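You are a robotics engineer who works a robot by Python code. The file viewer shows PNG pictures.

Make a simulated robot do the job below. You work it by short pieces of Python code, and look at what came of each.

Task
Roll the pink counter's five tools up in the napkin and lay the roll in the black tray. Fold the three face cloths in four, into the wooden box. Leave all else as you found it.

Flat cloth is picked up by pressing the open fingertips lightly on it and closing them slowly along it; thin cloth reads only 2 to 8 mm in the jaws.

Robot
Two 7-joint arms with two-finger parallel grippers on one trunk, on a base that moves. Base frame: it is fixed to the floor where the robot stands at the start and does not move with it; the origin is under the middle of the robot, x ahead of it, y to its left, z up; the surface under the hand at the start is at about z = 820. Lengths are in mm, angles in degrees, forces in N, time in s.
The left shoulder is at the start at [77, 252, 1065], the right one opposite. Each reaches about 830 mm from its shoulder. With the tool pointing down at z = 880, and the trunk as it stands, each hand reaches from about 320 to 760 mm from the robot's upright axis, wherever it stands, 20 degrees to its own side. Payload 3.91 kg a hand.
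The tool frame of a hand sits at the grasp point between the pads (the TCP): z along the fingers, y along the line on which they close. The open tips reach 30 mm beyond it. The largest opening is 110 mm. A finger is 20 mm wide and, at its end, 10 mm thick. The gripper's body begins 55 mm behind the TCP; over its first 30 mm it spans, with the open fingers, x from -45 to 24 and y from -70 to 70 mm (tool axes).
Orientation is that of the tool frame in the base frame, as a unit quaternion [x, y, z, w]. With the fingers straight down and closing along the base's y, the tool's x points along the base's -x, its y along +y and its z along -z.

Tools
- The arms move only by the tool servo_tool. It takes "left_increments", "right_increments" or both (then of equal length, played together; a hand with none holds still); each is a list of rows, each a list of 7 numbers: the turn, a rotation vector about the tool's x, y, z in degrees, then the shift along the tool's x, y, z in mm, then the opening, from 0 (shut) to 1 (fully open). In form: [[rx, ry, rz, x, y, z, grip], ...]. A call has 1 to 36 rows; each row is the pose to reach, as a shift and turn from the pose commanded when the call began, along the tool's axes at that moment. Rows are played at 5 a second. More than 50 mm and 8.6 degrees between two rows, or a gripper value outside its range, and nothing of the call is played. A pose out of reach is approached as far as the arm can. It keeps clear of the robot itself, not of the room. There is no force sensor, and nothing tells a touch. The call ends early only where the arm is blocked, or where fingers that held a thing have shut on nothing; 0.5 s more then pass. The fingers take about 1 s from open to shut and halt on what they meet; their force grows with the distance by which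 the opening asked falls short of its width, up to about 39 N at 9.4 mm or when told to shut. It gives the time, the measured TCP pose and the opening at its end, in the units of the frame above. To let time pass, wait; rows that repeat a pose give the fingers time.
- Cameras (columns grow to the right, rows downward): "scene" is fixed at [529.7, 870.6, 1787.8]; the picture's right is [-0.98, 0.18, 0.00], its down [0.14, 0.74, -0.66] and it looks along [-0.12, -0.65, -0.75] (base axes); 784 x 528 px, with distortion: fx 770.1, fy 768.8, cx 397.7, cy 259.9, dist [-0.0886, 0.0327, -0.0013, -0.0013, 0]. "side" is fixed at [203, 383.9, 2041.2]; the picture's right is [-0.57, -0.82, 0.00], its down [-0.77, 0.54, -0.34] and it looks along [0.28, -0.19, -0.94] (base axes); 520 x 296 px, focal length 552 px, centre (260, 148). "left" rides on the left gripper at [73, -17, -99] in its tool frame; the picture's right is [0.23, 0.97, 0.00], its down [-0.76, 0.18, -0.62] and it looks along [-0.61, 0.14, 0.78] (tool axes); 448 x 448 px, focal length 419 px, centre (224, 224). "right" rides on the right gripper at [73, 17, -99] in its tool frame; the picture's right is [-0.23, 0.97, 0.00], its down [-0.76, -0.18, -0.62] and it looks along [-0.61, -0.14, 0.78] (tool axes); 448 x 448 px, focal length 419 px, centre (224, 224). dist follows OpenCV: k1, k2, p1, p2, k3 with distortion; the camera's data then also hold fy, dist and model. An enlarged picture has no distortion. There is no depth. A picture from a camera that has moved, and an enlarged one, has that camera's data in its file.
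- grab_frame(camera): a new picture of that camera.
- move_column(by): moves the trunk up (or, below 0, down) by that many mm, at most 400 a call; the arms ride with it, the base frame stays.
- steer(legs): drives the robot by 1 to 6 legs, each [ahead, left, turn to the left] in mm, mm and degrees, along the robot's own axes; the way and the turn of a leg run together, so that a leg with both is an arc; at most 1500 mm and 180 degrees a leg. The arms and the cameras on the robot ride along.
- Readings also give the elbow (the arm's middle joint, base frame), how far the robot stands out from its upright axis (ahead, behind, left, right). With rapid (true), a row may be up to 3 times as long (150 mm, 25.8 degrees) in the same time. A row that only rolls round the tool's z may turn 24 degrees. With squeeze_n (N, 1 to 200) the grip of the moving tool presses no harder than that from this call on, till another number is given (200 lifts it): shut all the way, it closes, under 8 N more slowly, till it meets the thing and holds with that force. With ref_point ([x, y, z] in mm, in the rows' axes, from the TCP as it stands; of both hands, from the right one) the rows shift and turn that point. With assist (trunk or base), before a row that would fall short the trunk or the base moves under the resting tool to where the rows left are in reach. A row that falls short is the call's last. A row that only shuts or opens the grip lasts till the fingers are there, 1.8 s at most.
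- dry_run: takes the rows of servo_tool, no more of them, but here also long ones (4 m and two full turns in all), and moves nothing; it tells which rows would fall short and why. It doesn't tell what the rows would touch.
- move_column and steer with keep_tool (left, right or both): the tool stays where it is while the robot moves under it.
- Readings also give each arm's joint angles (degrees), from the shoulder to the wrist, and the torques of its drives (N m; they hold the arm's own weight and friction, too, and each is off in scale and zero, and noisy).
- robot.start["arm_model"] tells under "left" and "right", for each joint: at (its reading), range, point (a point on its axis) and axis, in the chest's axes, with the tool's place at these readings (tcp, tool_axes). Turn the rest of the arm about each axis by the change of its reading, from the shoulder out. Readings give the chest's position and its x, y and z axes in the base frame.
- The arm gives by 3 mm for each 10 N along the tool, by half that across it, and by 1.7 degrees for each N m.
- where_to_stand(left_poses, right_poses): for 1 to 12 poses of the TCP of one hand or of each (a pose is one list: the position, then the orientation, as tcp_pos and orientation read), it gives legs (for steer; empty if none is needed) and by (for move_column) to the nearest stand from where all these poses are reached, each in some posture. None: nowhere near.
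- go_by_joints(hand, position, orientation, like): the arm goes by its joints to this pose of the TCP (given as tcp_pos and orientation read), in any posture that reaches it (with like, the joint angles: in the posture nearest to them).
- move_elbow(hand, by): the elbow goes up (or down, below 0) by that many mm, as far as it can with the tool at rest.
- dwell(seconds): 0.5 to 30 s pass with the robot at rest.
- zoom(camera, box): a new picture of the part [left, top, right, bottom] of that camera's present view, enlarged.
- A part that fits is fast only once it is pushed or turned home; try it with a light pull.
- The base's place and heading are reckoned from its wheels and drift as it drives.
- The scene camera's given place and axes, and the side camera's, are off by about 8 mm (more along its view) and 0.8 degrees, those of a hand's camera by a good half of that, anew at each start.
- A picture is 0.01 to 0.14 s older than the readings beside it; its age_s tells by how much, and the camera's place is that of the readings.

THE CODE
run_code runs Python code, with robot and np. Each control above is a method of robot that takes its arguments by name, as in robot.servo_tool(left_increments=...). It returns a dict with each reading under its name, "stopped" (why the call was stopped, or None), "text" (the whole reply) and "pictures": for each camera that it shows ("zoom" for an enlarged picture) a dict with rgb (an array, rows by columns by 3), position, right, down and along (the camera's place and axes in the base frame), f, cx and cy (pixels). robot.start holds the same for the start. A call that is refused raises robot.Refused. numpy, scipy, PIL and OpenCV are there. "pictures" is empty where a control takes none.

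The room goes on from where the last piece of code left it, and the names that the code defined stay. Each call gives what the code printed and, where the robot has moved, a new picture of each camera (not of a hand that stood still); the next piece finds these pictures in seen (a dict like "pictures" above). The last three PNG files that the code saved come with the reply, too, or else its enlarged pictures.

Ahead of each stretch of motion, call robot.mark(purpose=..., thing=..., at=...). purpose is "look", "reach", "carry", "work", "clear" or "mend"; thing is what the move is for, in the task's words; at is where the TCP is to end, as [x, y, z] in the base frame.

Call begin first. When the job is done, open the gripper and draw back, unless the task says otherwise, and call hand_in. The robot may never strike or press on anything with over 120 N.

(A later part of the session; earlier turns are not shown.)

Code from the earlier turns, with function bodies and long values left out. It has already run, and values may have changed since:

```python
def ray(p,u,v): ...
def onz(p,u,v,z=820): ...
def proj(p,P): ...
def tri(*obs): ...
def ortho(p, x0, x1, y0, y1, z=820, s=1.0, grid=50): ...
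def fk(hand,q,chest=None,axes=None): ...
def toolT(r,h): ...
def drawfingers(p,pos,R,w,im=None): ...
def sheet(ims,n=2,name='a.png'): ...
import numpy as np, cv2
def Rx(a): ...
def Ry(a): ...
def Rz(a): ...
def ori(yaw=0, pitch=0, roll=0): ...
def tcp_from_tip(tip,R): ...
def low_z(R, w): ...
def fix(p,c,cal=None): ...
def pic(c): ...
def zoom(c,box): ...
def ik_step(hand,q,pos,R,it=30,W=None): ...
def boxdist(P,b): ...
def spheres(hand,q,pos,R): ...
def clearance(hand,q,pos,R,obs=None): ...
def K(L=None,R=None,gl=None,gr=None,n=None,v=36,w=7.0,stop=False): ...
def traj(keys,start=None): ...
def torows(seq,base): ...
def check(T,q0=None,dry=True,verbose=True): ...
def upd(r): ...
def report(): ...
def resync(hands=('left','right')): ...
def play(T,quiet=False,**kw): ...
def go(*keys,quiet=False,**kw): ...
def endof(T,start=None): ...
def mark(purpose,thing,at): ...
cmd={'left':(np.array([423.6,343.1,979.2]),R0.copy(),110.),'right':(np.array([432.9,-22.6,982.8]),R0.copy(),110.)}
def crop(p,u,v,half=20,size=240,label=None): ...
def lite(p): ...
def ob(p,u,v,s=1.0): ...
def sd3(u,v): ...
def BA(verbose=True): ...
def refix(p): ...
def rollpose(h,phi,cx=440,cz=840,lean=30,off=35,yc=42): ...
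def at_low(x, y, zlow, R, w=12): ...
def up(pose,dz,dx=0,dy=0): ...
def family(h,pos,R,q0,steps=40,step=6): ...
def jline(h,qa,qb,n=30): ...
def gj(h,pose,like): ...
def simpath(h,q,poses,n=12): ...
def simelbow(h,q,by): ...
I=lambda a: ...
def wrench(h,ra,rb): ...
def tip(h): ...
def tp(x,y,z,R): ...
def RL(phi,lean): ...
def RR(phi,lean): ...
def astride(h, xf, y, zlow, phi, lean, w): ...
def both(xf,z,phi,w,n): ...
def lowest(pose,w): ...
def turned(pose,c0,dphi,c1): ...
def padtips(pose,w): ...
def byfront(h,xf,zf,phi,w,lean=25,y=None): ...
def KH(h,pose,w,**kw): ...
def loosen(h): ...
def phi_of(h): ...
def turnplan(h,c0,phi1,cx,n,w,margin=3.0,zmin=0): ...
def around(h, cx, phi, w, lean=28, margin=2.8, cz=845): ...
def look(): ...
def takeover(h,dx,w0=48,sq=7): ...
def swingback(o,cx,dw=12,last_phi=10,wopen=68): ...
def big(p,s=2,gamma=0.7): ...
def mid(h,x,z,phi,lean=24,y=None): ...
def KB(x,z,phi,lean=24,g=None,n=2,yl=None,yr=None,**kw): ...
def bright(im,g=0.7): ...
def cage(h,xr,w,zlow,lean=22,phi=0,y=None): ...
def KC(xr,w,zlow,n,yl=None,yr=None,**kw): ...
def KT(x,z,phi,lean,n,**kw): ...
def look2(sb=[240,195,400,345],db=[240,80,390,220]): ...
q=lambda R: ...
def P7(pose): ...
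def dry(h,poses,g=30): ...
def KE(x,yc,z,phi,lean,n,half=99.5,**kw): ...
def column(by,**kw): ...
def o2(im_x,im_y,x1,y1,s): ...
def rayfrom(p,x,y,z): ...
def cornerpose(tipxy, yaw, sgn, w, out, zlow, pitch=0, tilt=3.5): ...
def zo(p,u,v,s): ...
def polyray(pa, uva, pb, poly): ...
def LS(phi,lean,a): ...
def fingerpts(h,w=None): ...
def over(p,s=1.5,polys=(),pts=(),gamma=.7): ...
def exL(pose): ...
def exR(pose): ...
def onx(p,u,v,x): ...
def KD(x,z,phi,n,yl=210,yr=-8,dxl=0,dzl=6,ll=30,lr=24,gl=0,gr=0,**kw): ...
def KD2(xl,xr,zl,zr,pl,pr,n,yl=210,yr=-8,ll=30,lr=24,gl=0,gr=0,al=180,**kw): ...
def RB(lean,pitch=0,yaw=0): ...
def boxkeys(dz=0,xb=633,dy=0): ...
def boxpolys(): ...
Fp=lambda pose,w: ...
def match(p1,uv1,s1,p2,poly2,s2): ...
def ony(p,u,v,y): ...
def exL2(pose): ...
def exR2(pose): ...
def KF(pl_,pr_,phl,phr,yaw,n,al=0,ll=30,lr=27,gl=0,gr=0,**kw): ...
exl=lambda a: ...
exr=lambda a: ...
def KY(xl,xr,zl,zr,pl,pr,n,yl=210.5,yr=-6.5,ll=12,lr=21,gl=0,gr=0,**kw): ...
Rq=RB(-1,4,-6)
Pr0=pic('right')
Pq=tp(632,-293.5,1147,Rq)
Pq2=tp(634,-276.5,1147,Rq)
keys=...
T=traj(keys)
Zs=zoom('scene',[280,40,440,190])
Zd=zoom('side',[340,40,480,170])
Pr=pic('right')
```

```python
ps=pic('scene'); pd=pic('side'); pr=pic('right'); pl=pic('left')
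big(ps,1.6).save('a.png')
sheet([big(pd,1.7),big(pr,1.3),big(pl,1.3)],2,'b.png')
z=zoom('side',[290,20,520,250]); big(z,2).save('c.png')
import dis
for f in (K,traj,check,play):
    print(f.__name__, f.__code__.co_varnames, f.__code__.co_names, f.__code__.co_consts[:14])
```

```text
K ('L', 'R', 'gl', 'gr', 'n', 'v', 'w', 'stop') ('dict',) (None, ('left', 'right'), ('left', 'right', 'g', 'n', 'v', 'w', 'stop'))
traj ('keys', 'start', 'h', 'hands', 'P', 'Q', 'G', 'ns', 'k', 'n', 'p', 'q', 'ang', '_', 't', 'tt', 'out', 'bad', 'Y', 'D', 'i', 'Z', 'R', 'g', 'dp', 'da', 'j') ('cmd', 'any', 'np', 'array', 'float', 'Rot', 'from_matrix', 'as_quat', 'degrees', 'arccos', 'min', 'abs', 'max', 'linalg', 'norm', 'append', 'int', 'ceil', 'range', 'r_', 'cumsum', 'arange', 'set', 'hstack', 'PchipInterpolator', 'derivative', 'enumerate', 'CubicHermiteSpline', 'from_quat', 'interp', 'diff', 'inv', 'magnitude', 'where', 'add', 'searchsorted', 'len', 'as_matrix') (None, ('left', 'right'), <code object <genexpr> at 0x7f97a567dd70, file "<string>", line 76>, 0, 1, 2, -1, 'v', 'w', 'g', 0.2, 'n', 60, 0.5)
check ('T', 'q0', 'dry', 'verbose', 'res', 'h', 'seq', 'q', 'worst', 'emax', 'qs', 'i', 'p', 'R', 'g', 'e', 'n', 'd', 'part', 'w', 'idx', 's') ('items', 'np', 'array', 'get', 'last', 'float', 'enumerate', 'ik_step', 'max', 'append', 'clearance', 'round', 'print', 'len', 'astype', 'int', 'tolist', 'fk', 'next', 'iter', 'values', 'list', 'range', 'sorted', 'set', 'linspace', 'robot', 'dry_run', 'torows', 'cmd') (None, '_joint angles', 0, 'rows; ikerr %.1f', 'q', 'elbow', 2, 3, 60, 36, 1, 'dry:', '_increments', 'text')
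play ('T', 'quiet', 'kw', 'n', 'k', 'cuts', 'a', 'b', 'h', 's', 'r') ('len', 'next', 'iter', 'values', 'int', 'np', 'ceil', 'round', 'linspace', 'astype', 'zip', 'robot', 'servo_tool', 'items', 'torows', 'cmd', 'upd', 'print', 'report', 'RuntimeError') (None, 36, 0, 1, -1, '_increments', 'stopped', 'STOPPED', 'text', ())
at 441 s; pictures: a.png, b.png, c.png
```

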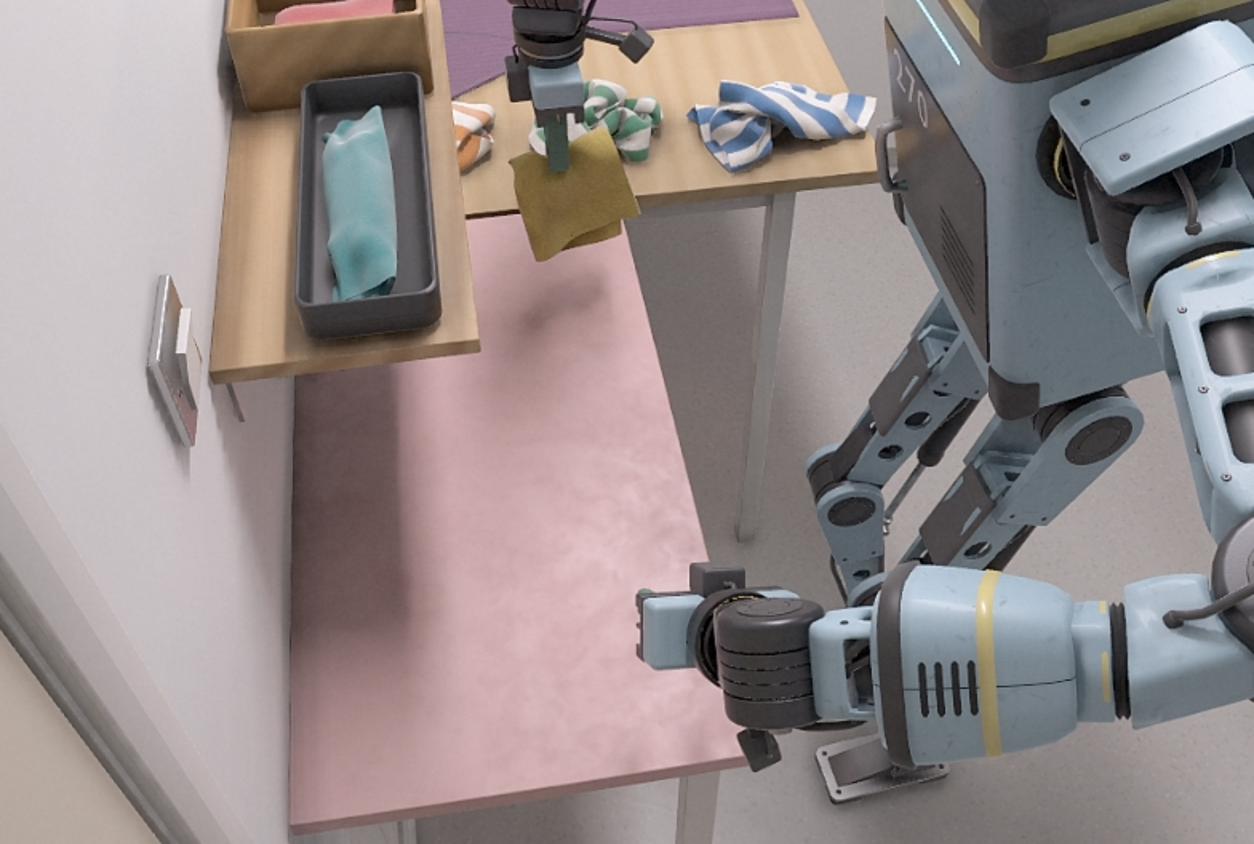

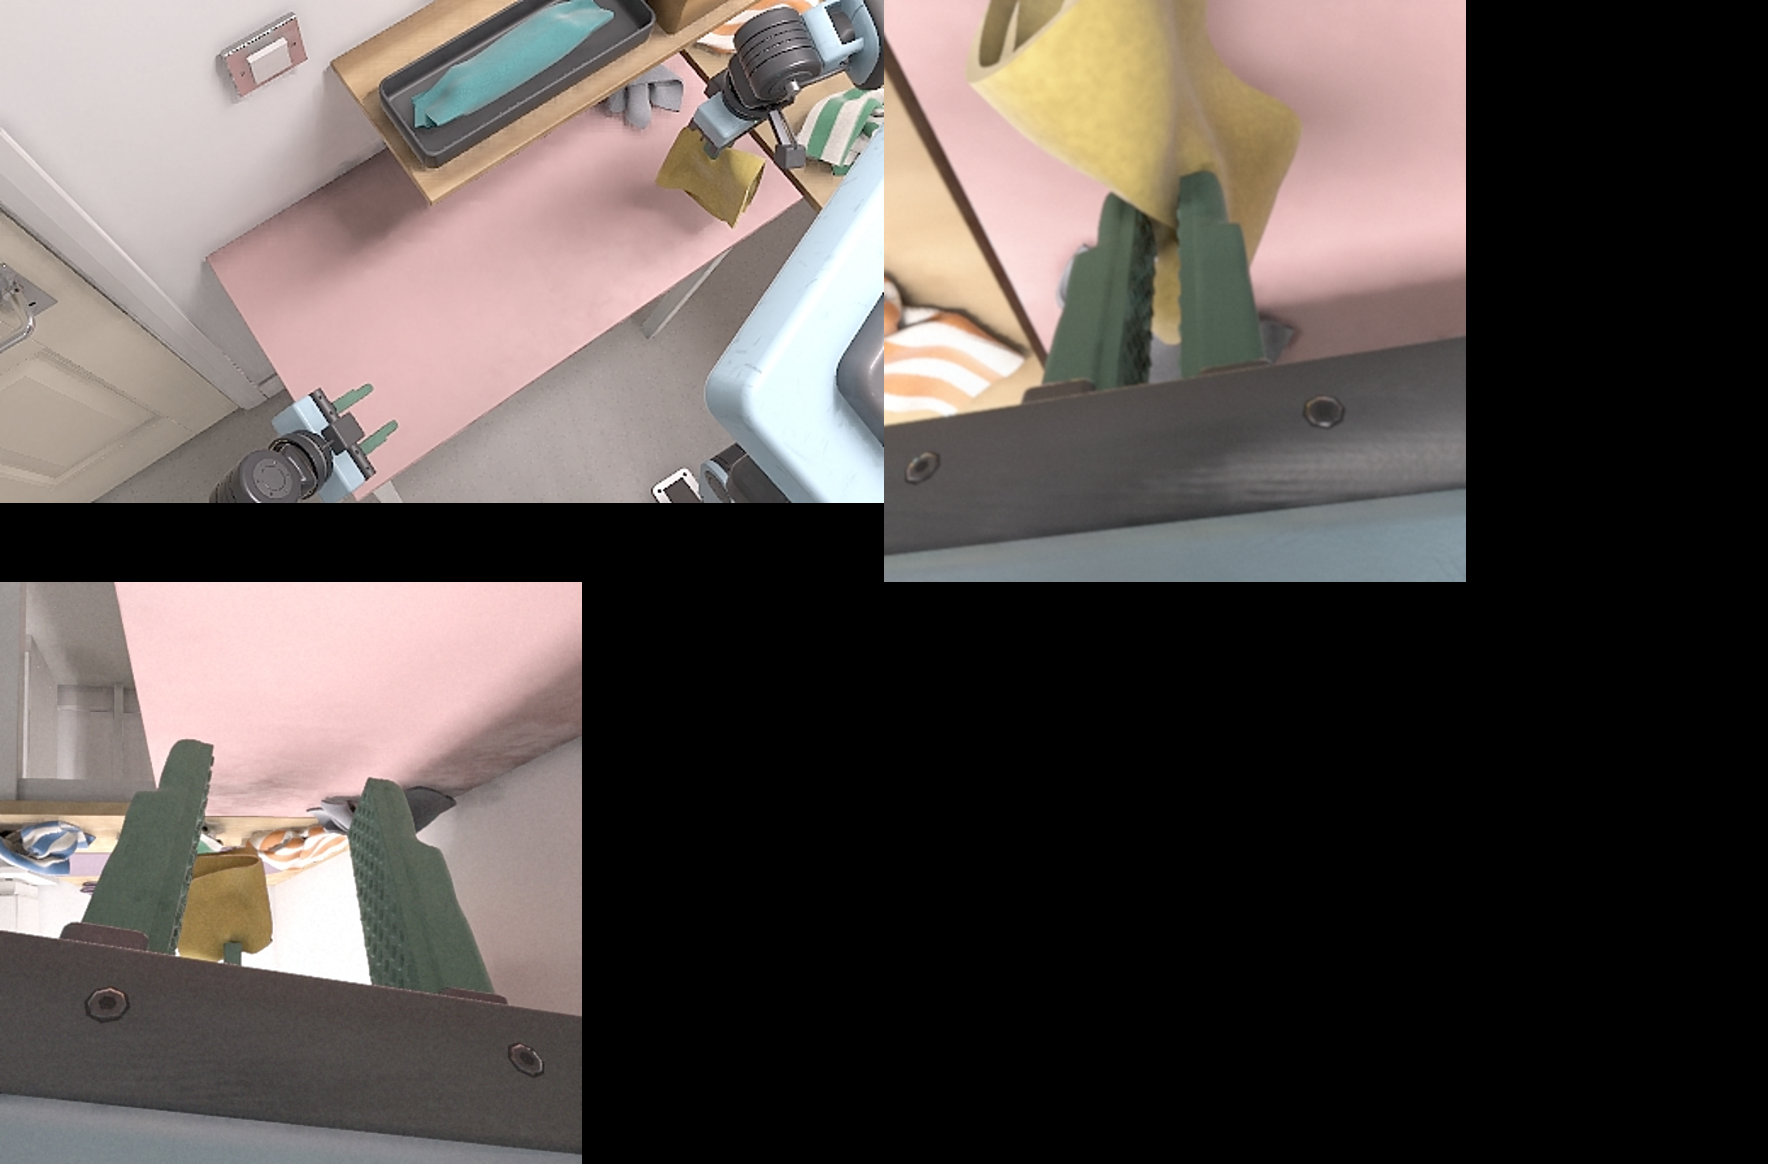

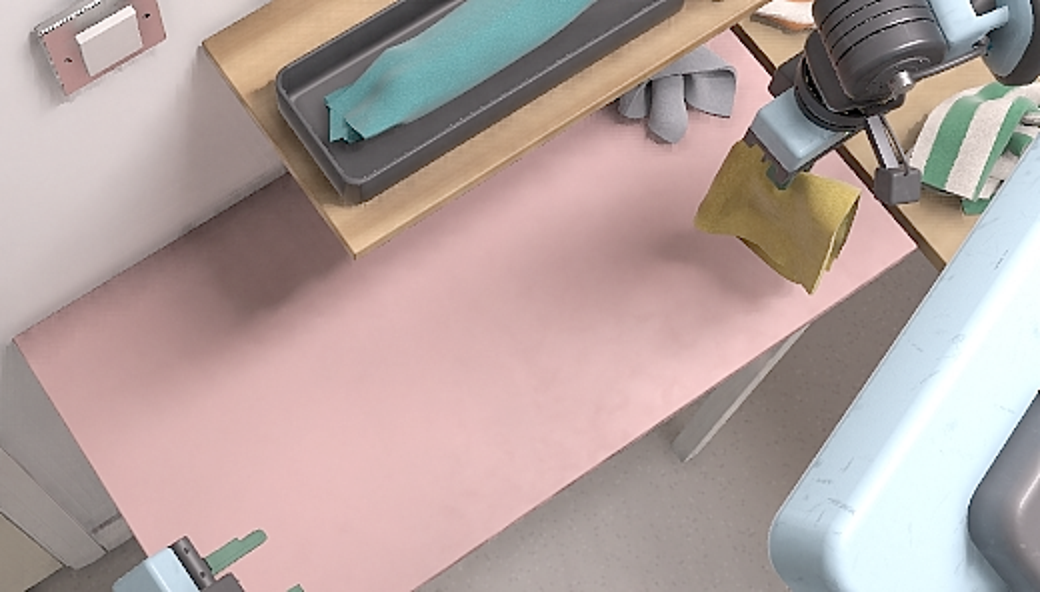

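```python
z1=zoom('scene',[295,60,425,190]); z2=zoom('left',[110,180,230,300]); z3=zoom('side',[370,55,470,155])
print(z1['rgb'].shape,z2['rgb'].shape,z3['rgb'].shape)
sheet([big(z1,1.5),big(z2,1.5),big(z3,1.5)],3,'a.png')
```

```text
(527, 784, 3) (448, 448, 3) (296, 520, 3)
at 441 s; pictures: none, as the robot has not moved
```

View a.png

```text
The path a.png is not an absolute path, it should start with `/`. Maybe you meant /a.png?
```

```python
big(z1,1.5).save('a1.png'); big(z2,2).save('a2.png'); big(z3,2).save('a3.png')
```

```text
at 441 s; pictures: a1.png, a2.png, a3.png
```

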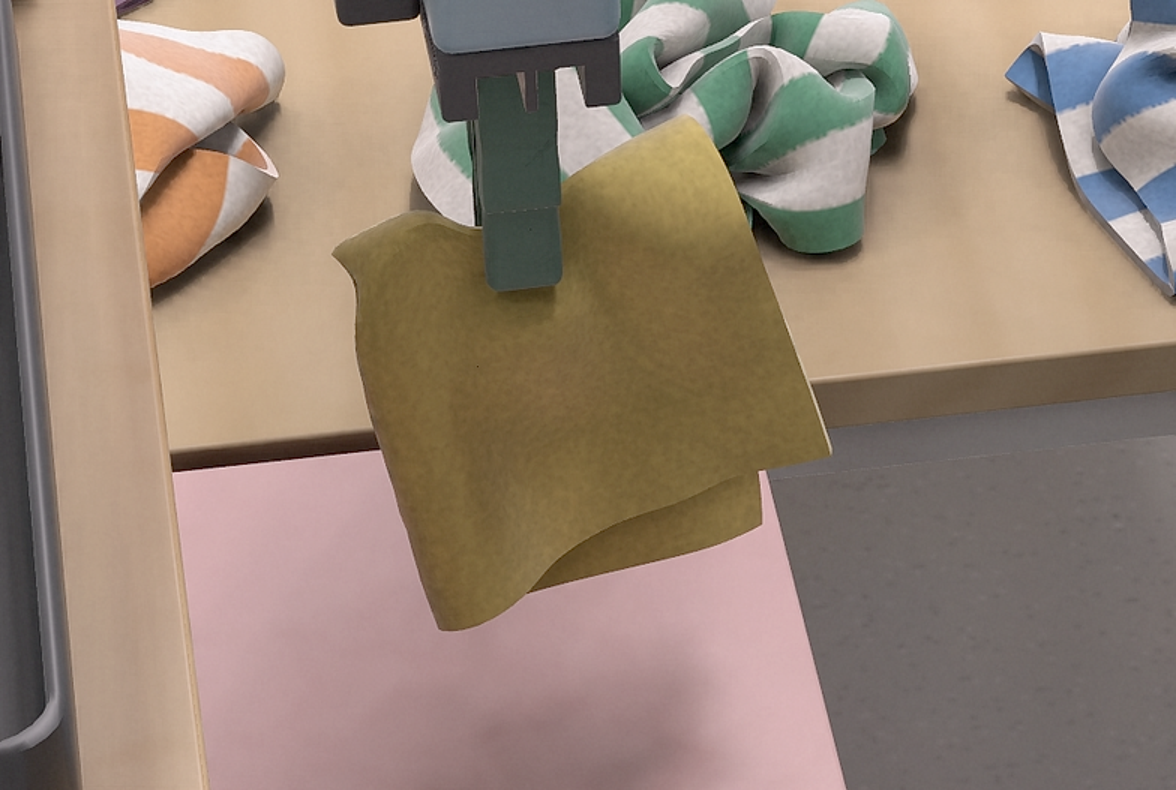

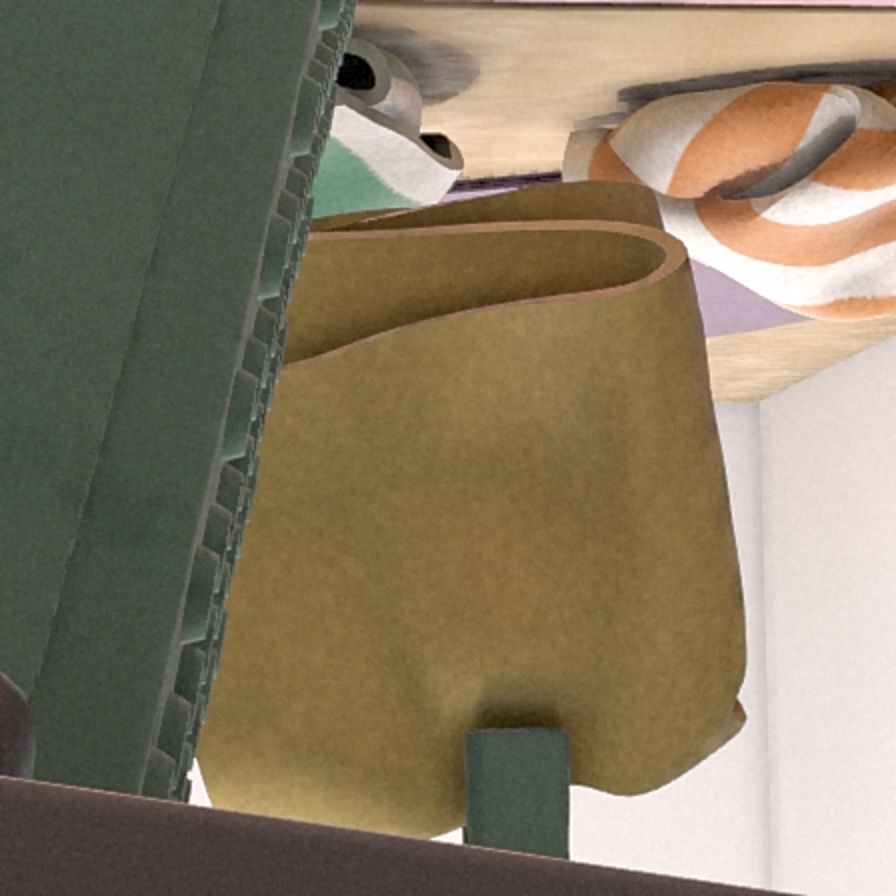

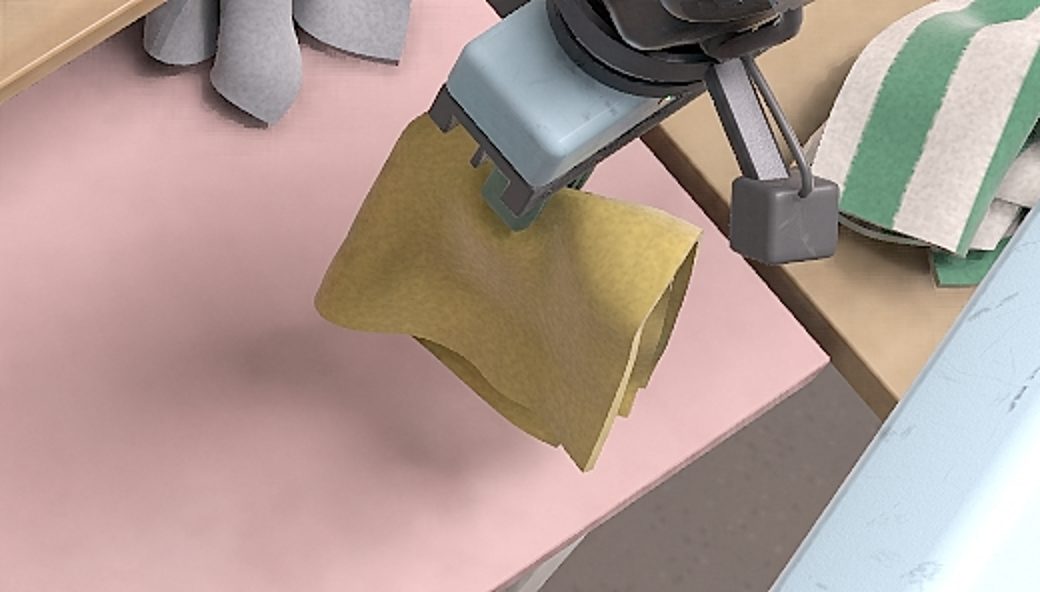

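```python
print(RB(0,13)[:,2], RB(20,13)[:,2])
T=traj([K(R=tp(432,-125,975,RB(12,12)),gr=0,n=5),
        K(R=tp(436,-140,928,RB(26,13)),gr=0,n=4),
        K(R=tp(436,-182,892,RB(30,13)),gr=0,n=3),
        K(R=tp(436,-225,858,RB(30,13)),gr=0,n=3),
        K(R=tp(436,-255,840,RB(28,13)),gr=0,n=4)])
check(T)
```

```text
[ 0.2  0.  -1. ] [ 0.2  0.3 -0.9]
right 19 rows; ikerr 0.2 q [88, 64, -107, 107, -94, 33, -138] elbow [188, -538, 1180] {'shelf': (57, 'body', 0)}
dry: every row is in reach
at 441 s; pictures: scene, side
```

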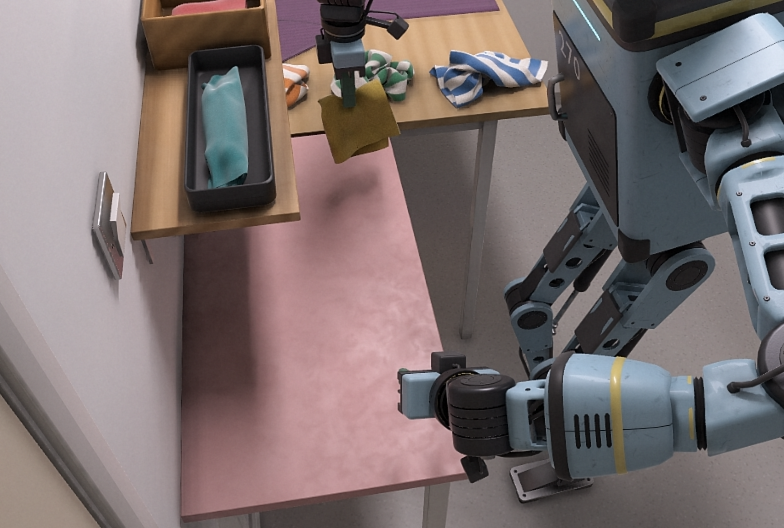

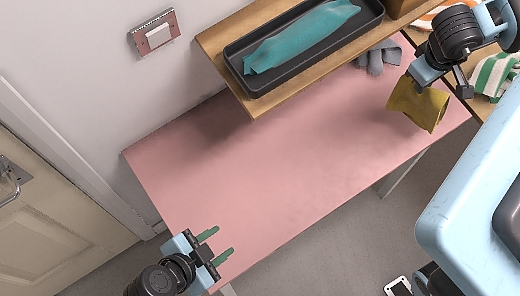

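```python
mark('mend','yellow face cloth',(430,-269,866))
play(T)
z1=zoom('scene',[285,95,425,235]); z3=zoom('side',[370,55,470,155]); pr=pic('right')
big(z1,1.3).save('a1.png'); big(z3,2).save('a2.png'); big(pr,1.5).save('a3.png')
```

```text
left tcp [394.6 360.7 970.9] err [-1.7 -0.5  0. ] rot [ 0.2 -0.2  0.3] w 40.5 q [78, 83, -85, 104, 130, -54, -95] elb [92, 578, 1206]
right tcp [ 430.  -269.   864.9] err [ 0.7 -0.3 -0.9] rot [0.2 0.1 0.1] w 8.5 q [88, 64, -107, 107, -93, 33, -138] elb [189, -538, 1179]
t 444.7 chest [5.9, 0.1, 1239.2] stopped None
at 445 s; pictures: scene, right, side, a1.png, a2.png, a3.png
```

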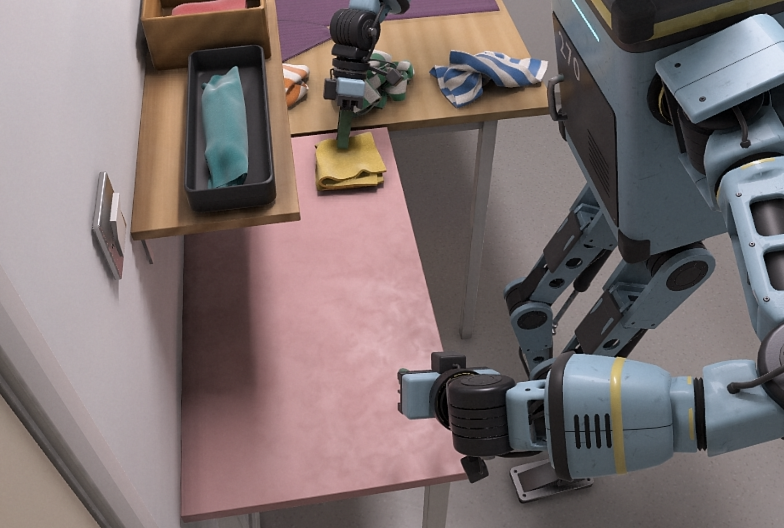

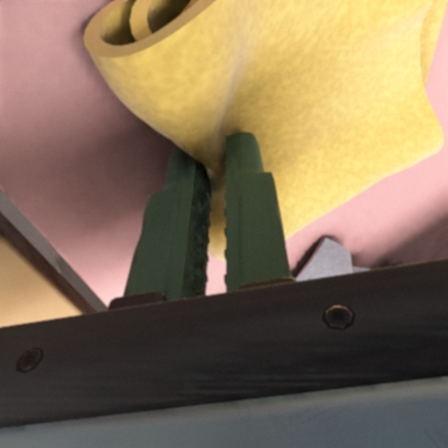

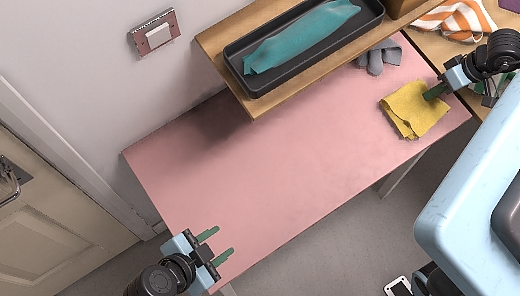

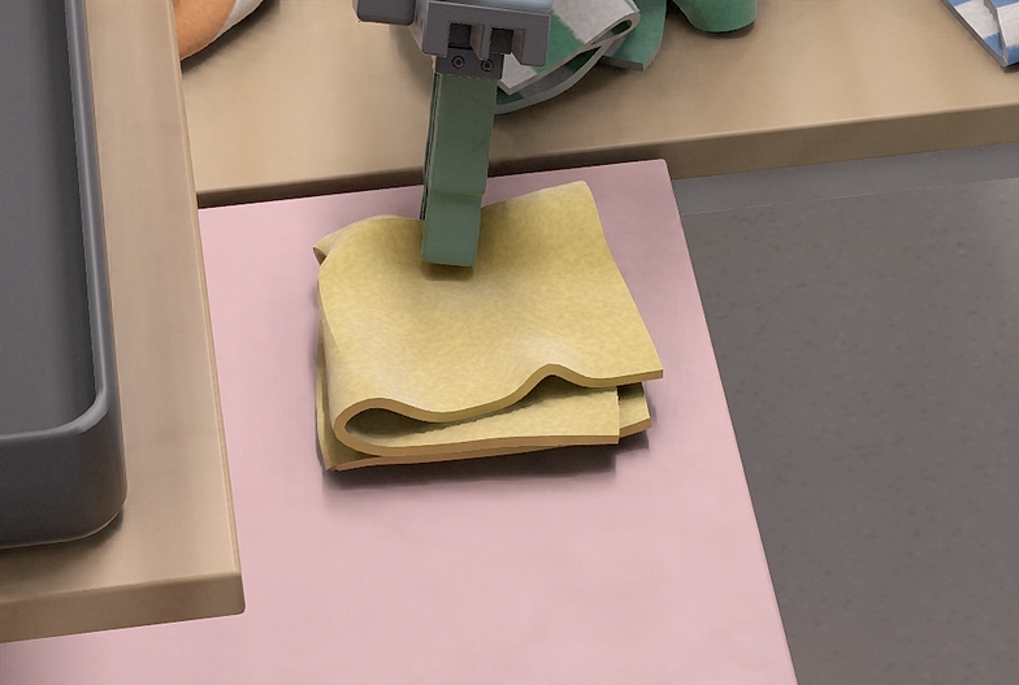

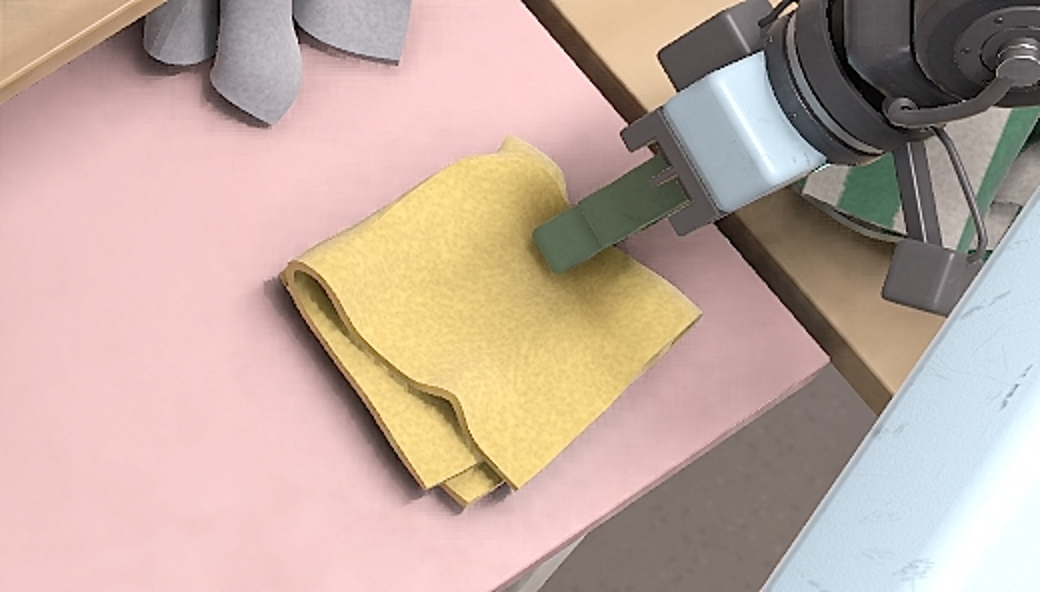

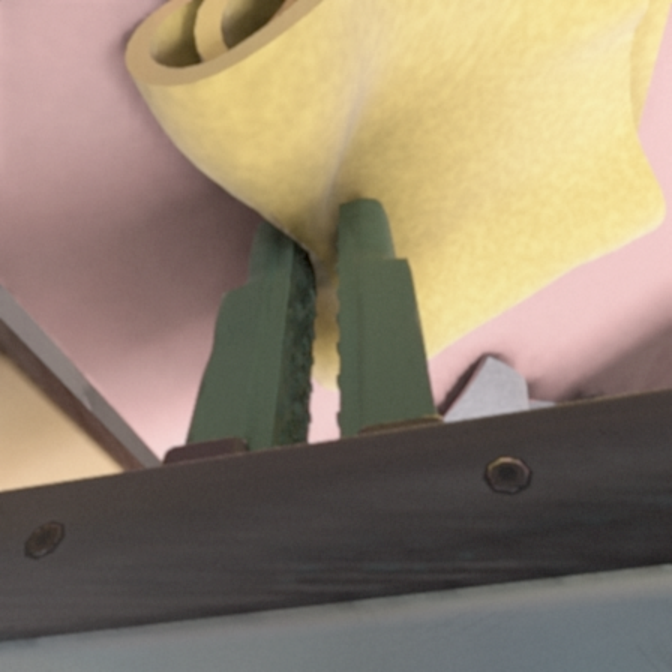

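```python
loosen('right')
R0=RB(28,13)
T=traj([K(R=tp(436,-255,840,R0),gr=22,n=4,stop=True),
        K(R=tp(431,-280,874,R0),gr=22,n=4),
        K(R=tp(425,-270,990,RB(14,10)),gr=30,n=4),
        K(R=tp(440,-255,1150,RB(4,8)),gr=34,n=5),
        K(R=tp(492,-255,1245,RB(0,2,-3)),gr=34,n=4),
        K(R=tp(568,-258,1242,RB(0,-4,-6)),gr=34,n=4)])
check(T)
```

```text
right 25 rows; ikerr 0.0 q [122, 47, -85, 75, -66, 87, -137] elbow [261, -473, 1318] {}
dry: every row is in reach
at 445 s; pictures: scene, side
```

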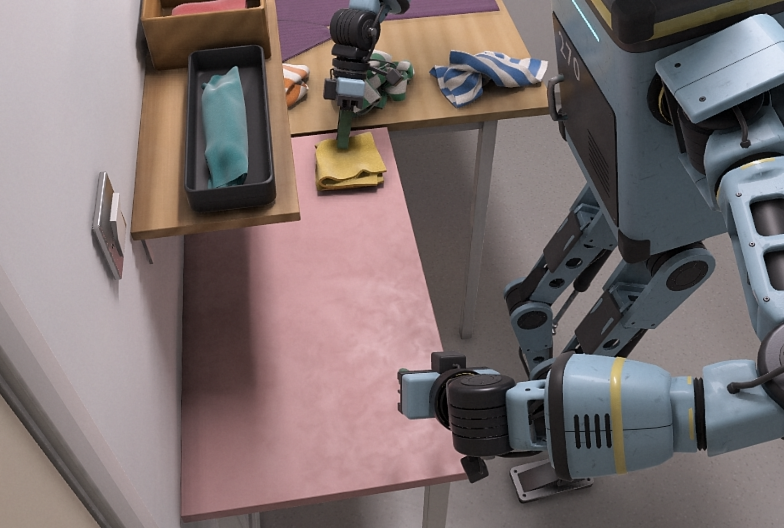

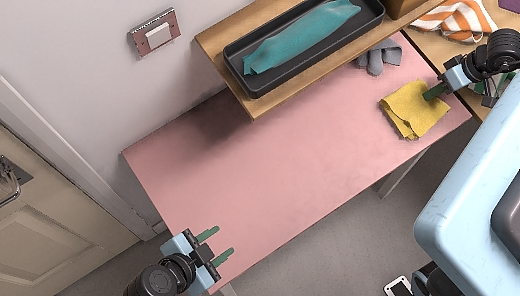

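```python
T1=traj([K(R=tp(436,-255,840,R0),gr=22,n=4,stop=True),
        K(R=tp(431,-280,874,R0),gr=22,n=4),
        K(R=tp(425,-268,990,RB(14,10)),gr=30,n=4),
        K(R=tp(440,-250,1150,RB(4,8)),gr=34,n=5),
        K(R=tp(492,-245,1245,RB(0,2,-3)),gr=34,n=4),
        K(R=tp(572,-240,1242,RB(0,-4,-6)),gr=34,n=4)])
A={h:s[:8] for h,s in T1.items()}; B={h:s[8:] for h,s in T1.items()}
mark('mend','red face cloth',(574,-240,1272))
play(T1)
pr=pic('right'); zr=zoom('right',[20,0,448,340])
over(pr,2,boxpolys()).save('a1.png')
ortho(zr,530,740,-350,-150,1128,4,grid=25).save('a2.png')
ortho(zoom('side',[370,55,470,155]),330,530,-320,-110,830,4,grid=25).save('a3.png')
```

```text
left tcp [395.  360.8 970.9] err [-1.3 -0.4  0. ] rot [ 0.2 -0.2  0.3] w 40.5 q [78, 83, -85, 104, 130, -54, -95] elb [92, 578, 1206]
right tcp [ 566.3 -252.2 1267.2] err [ 0.6  0.9 -1. ] rot [-0.2  0.2  0.3] w 33.7 q [122, 44, -85, 74, -66, 86, -136] elb [270, -463, 1321]
t 451.0 chest [5.9, 0.3, 1239.7] stopped None
at 451 s; pictures: scene, right, side, a1.png, a2.png, a3.png
```

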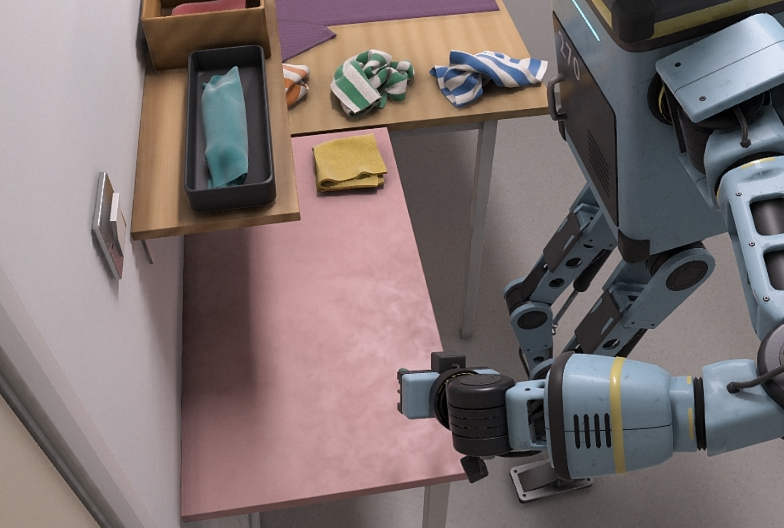

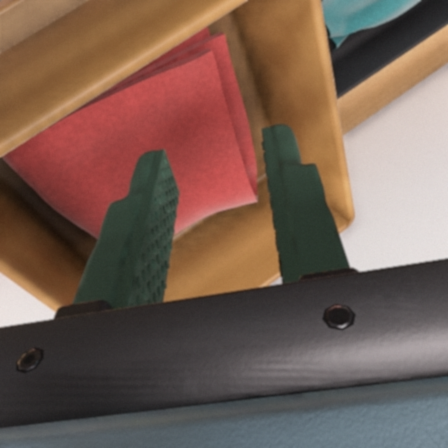

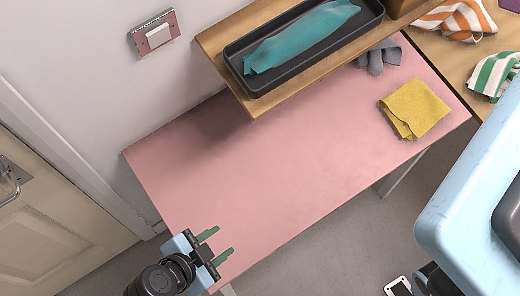

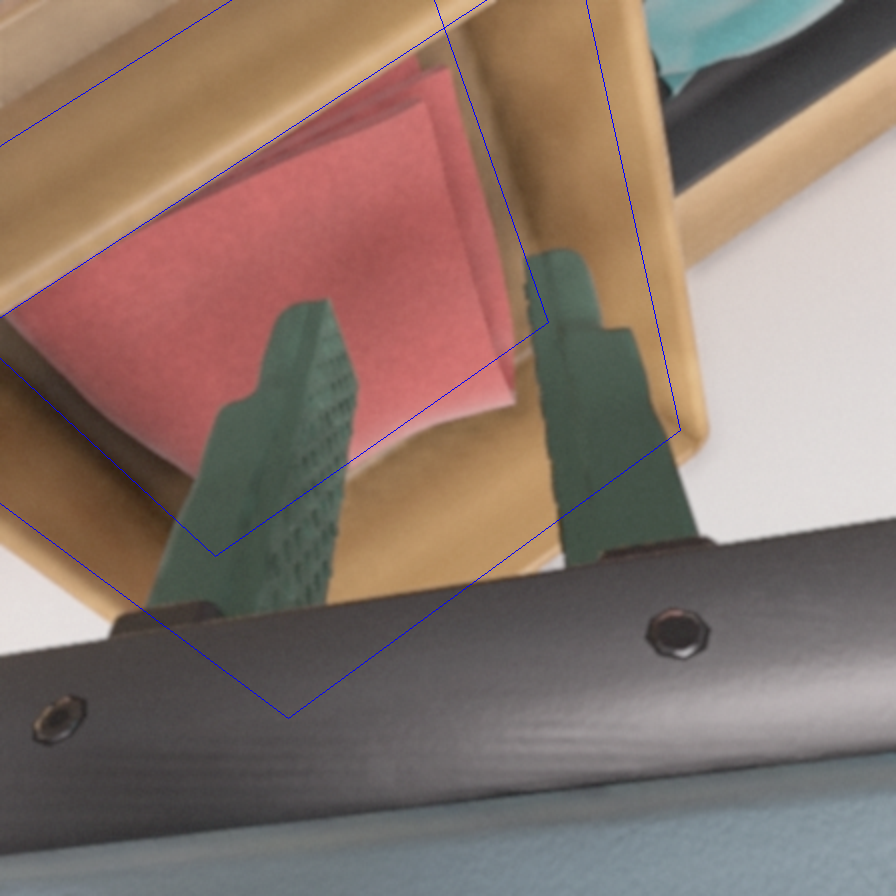

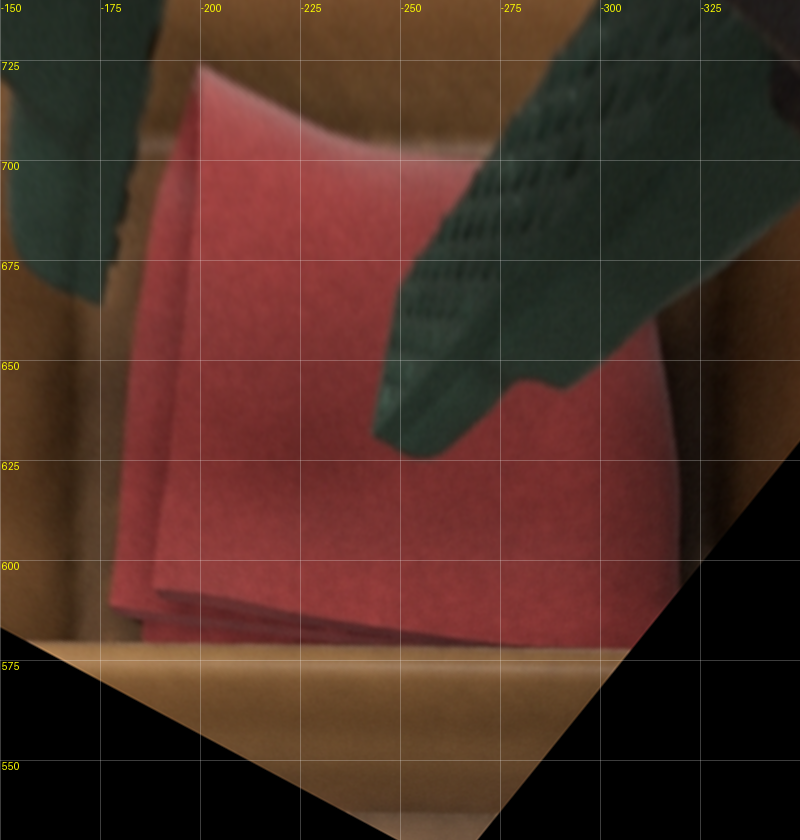

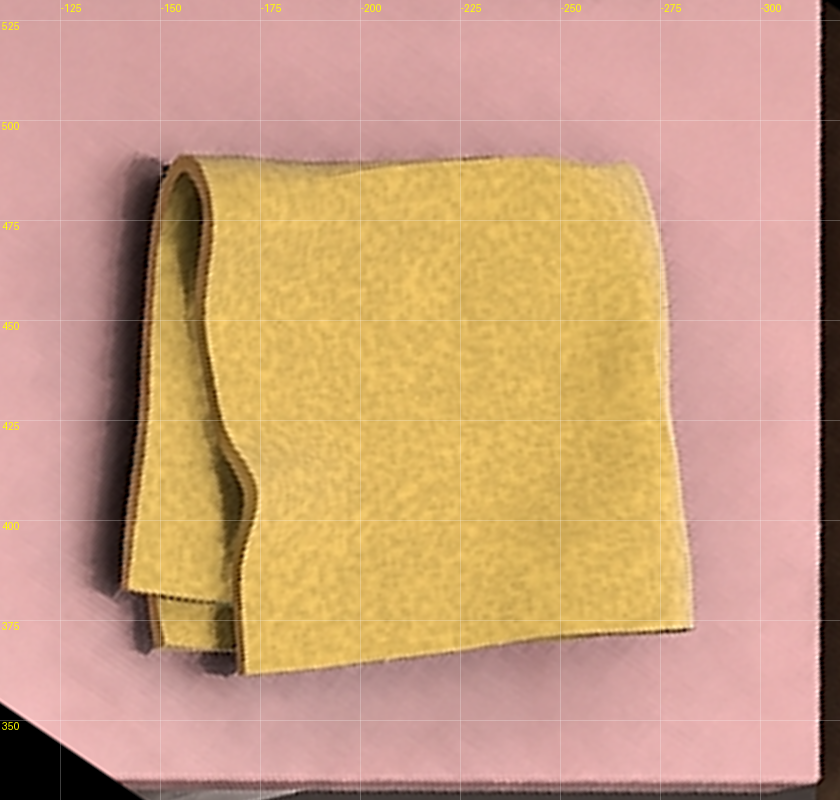

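```python
zs=zoom('scene',[140,0,280,94]); over(zs,1.4,boxpolys()).save('a1.png')
zr2=zoom('right',[0,60,240,300]); over(zr2,2,boxpolys(),gamma=.5).save('a2.png')
zr3=zoom('right',[120,0,300,180]); over(zr3,2,boxpolys(),gamma=.6).save('a3.png')
for l in (0,-5,-10,-15):
  for pt in (0,6):
    T=traj([K(R=tp(615,-292,1225,RB(l,pt,-4)),gr=46,n=4),K(R=tp(636,-298,1117,RB(l,pt,-4)),gr=46,n=5)])
    print(l,pt); check(T,dry=False)
```

```text
0 0
right 9 rows; ikerr 0.2 q [109, 45, -87, 63, -69, 75, -155] elbow [282, -464, 1262] {'shelf': (45, 'body', 8), 'box': (-9, 'body', 8)}
0 6
right 9 rows; ikerr 0.2 q [108, 49, -87, 71, -72, 69, -154] elbow [267, -481, 1258] {'shelf': (41, 'body', 8), 'box': (-9, 'body', 8)}
-5 0
right 9 rows; ikerr 0.2 q [111, 44, -89, 64, -73, 76, -153] elbow [285, -459, 1270] {'shelf': (54, 'body', 8), 'box': (-7, 'body', 8)}
-5 6
right 9 rows; ikerr 0.2 q [110, 47, -89, 72, -76, 70, -152] elbow [271, -476, 1266] {'shelf': (49, 'body', 8), 'box': (-12, 'body', 8)}
-10 0
right 9 rows; ikerr 0.2 q [113, 42, -91, 65, -77, 77, -151] elbow [288, -454, 1277] {'box': (-5, 'body', 8)}
-10 6
right 9 rows; ikerr 0.2 q [112, 46, -91, 73, -80, 71, -150] elbow [275, -471, 1273] {'shelf': (57, 'body', 8), 'box': (-10, 'body', 8)}
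-15 0
right 9 rows; ikerr 0.2 q [114, 41, -93, 66, -80, 79, -149] elbow [292, -447, 1284] {'box': (-3, 'body', 8)}
-15 6
right 9 rows; ikerr 0.0 q [114, 45, -93, 74, -84, 73, -148] elbow [279, -464, 1280] {'box': (-8, 'body', 8)}
at 451 s; pictures: a1.png, a2.png, a3.png
```

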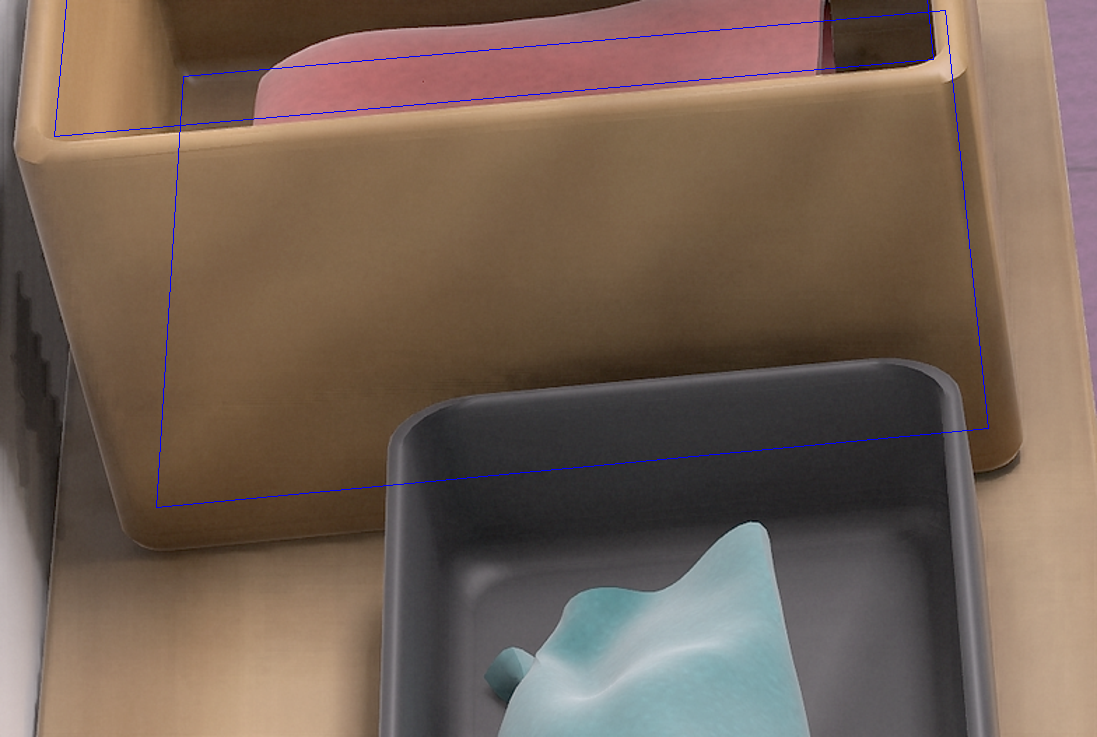

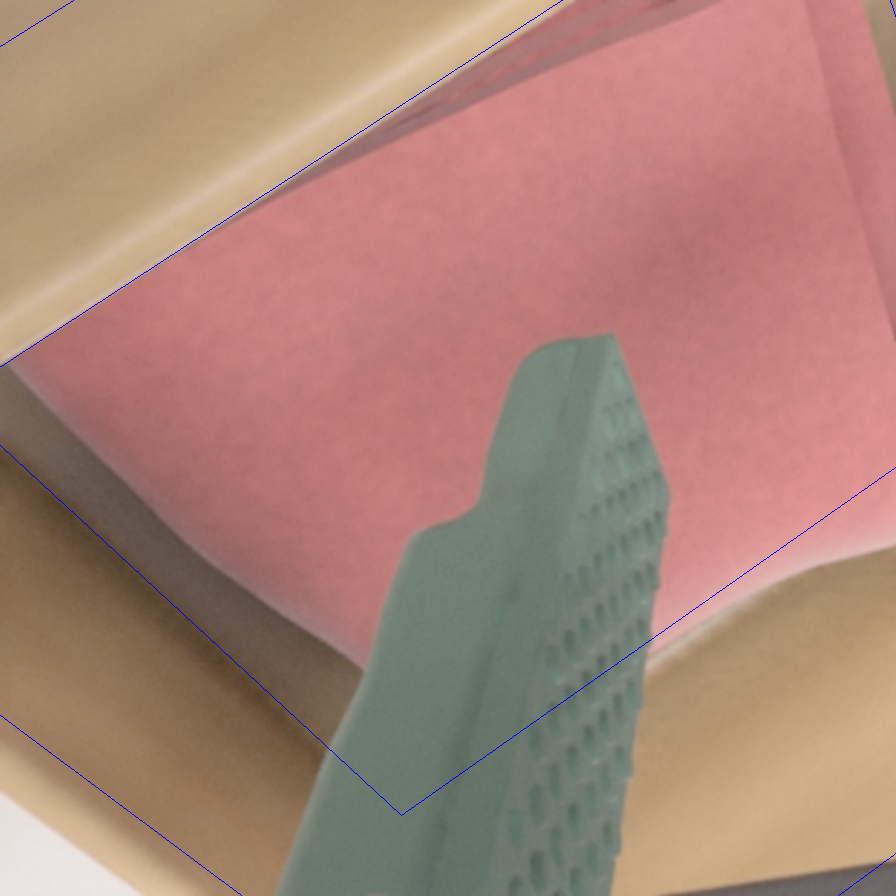

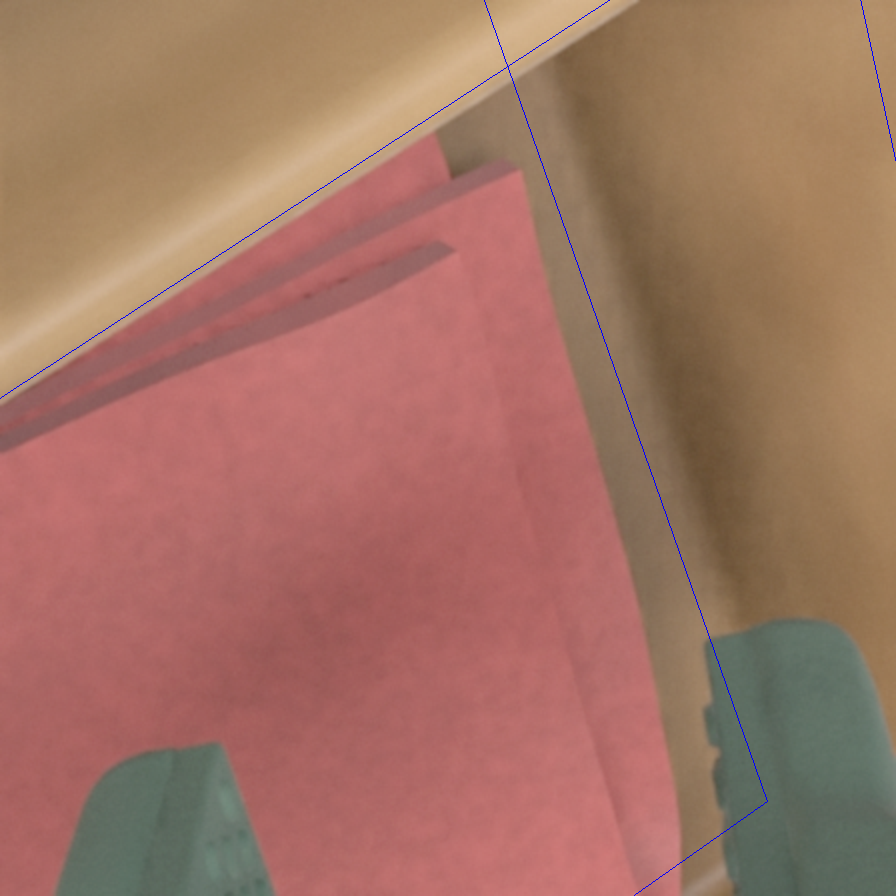

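```python
prA=pr; zrA=zr3
G=cornerpose((585,-203),-96.5,1,33,3,1121,tilt=6)
print(G[0],G[1][:,2],G[1][:,1])
T=traj([K(R=up(G,105,-4,-8),gr=33,n=8),K(R=up(G,38,0,-4),gr=33,n=4)])
check(T)
T2=traj([K(R=up(G,105,-4,-8),gr=33,n=8),K(R=up(G,38,0,-4),gr=33,n=4),K(R=G,gr=33,n=4)])
check(T2,dry=False)
def bodylow(pose):
    p,R=pose
    pts=[p+R@np.array([x,y,-55.]) for x in np.linspace(-45,24,8) for y in np.linspace(-70,70,29)]
    pts=np.array(pts); out=~((pts[:,0]>550)&(pts[:,0]<711)&(pts[:,1]<-170)&(pts[:,1]>-332))
    rim=out&(pts[:,0]>538)&(pts[:,0]<723)&(pts[:,1]<-158)&(pts[:,1]>-344)
    return pts[rim][:,2].min()-1194 if rim.any() else None
print(bodylow(G))
```

```text
[ 581.7 -195.8 1160.8] [ 0.5 -0.3 -0.8] [ 0.8 -0.1  0.5]
right 20 rows; ikerr 0.2 q [129, 30, -105, 92, -104, 87, -19] elbow [302, -394, 1357] {'box': (41, 'body', 19)}
dry: every row is in reach
right 24 rows; ikerr 0.2 q [126, 30, -107, 94, -107, 84, -15] elbow [309, -394, 1341] {'tray': (54, 'body', 23), 'box': (7, 'body', 23)}
-2.083873384302251
at 451 s; pictures: scene, side
```

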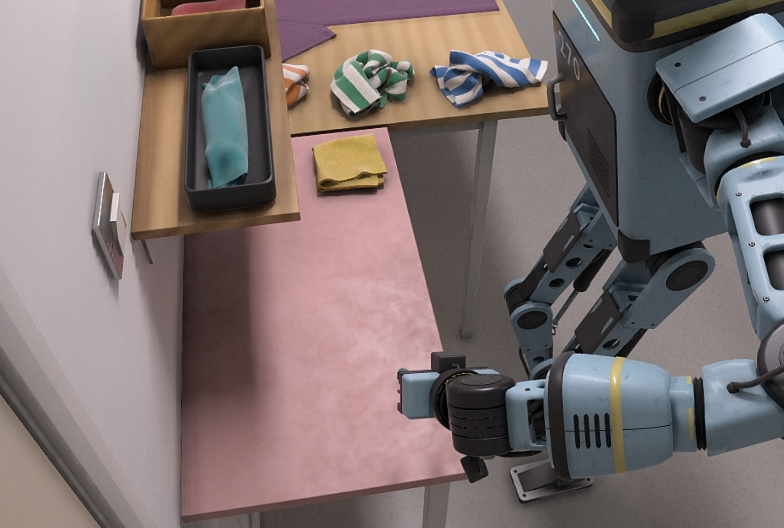

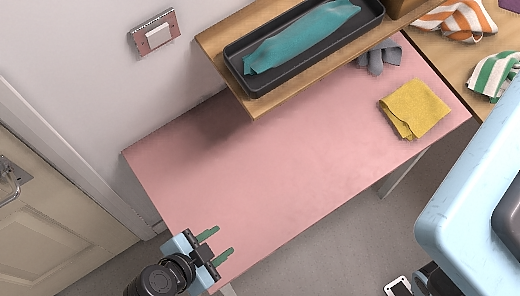

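```python
import types,builtins
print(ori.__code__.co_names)
R0=np.diag([-1.,1,-1])
used=set()
def names(co):
    s=set(co.co_names)
    for c in co.co_consts:
        if isinstance(c,types.CodeType): s|=names(c)
    return s
for k,v in list(globals().items()):
    if isinstance(v,types.FunctionType) and v.__globals__ is globals():
        for n in names(v.__code__):
            if n in globals() and not isinstance(globals()[n],(types.FunctionType,types.ModuleType,type)): used.add((n,k))
from collections import defaultdict
dd=defaultdict(list)
for n,k in used: dd[n].append(k)
print(dict(dd))
print(RB(0,0,0), RB(0,13)[:,2], cmd['right'][1][:,2], tip('right'))
```

```text
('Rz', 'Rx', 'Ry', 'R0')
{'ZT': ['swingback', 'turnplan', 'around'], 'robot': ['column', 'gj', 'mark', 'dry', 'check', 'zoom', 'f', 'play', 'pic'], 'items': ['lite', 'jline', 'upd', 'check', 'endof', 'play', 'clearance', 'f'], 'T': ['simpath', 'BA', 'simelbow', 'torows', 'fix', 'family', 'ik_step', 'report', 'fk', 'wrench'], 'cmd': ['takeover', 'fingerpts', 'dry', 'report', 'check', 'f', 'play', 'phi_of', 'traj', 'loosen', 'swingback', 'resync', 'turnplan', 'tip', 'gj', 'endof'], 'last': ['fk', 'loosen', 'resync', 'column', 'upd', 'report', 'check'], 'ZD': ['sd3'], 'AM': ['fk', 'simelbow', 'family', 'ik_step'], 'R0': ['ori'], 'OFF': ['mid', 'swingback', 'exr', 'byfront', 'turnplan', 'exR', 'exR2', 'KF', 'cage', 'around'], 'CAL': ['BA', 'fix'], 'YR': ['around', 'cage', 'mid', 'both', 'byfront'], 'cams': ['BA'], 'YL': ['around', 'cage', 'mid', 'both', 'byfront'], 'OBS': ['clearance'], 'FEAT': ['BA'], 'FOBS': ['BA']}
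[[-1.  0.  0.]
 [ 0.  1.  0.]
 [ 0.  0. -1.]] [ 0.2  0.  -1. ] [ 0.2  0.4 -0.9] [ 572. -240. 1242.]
at 451 s; pictures: none, as the robot has not moved
```

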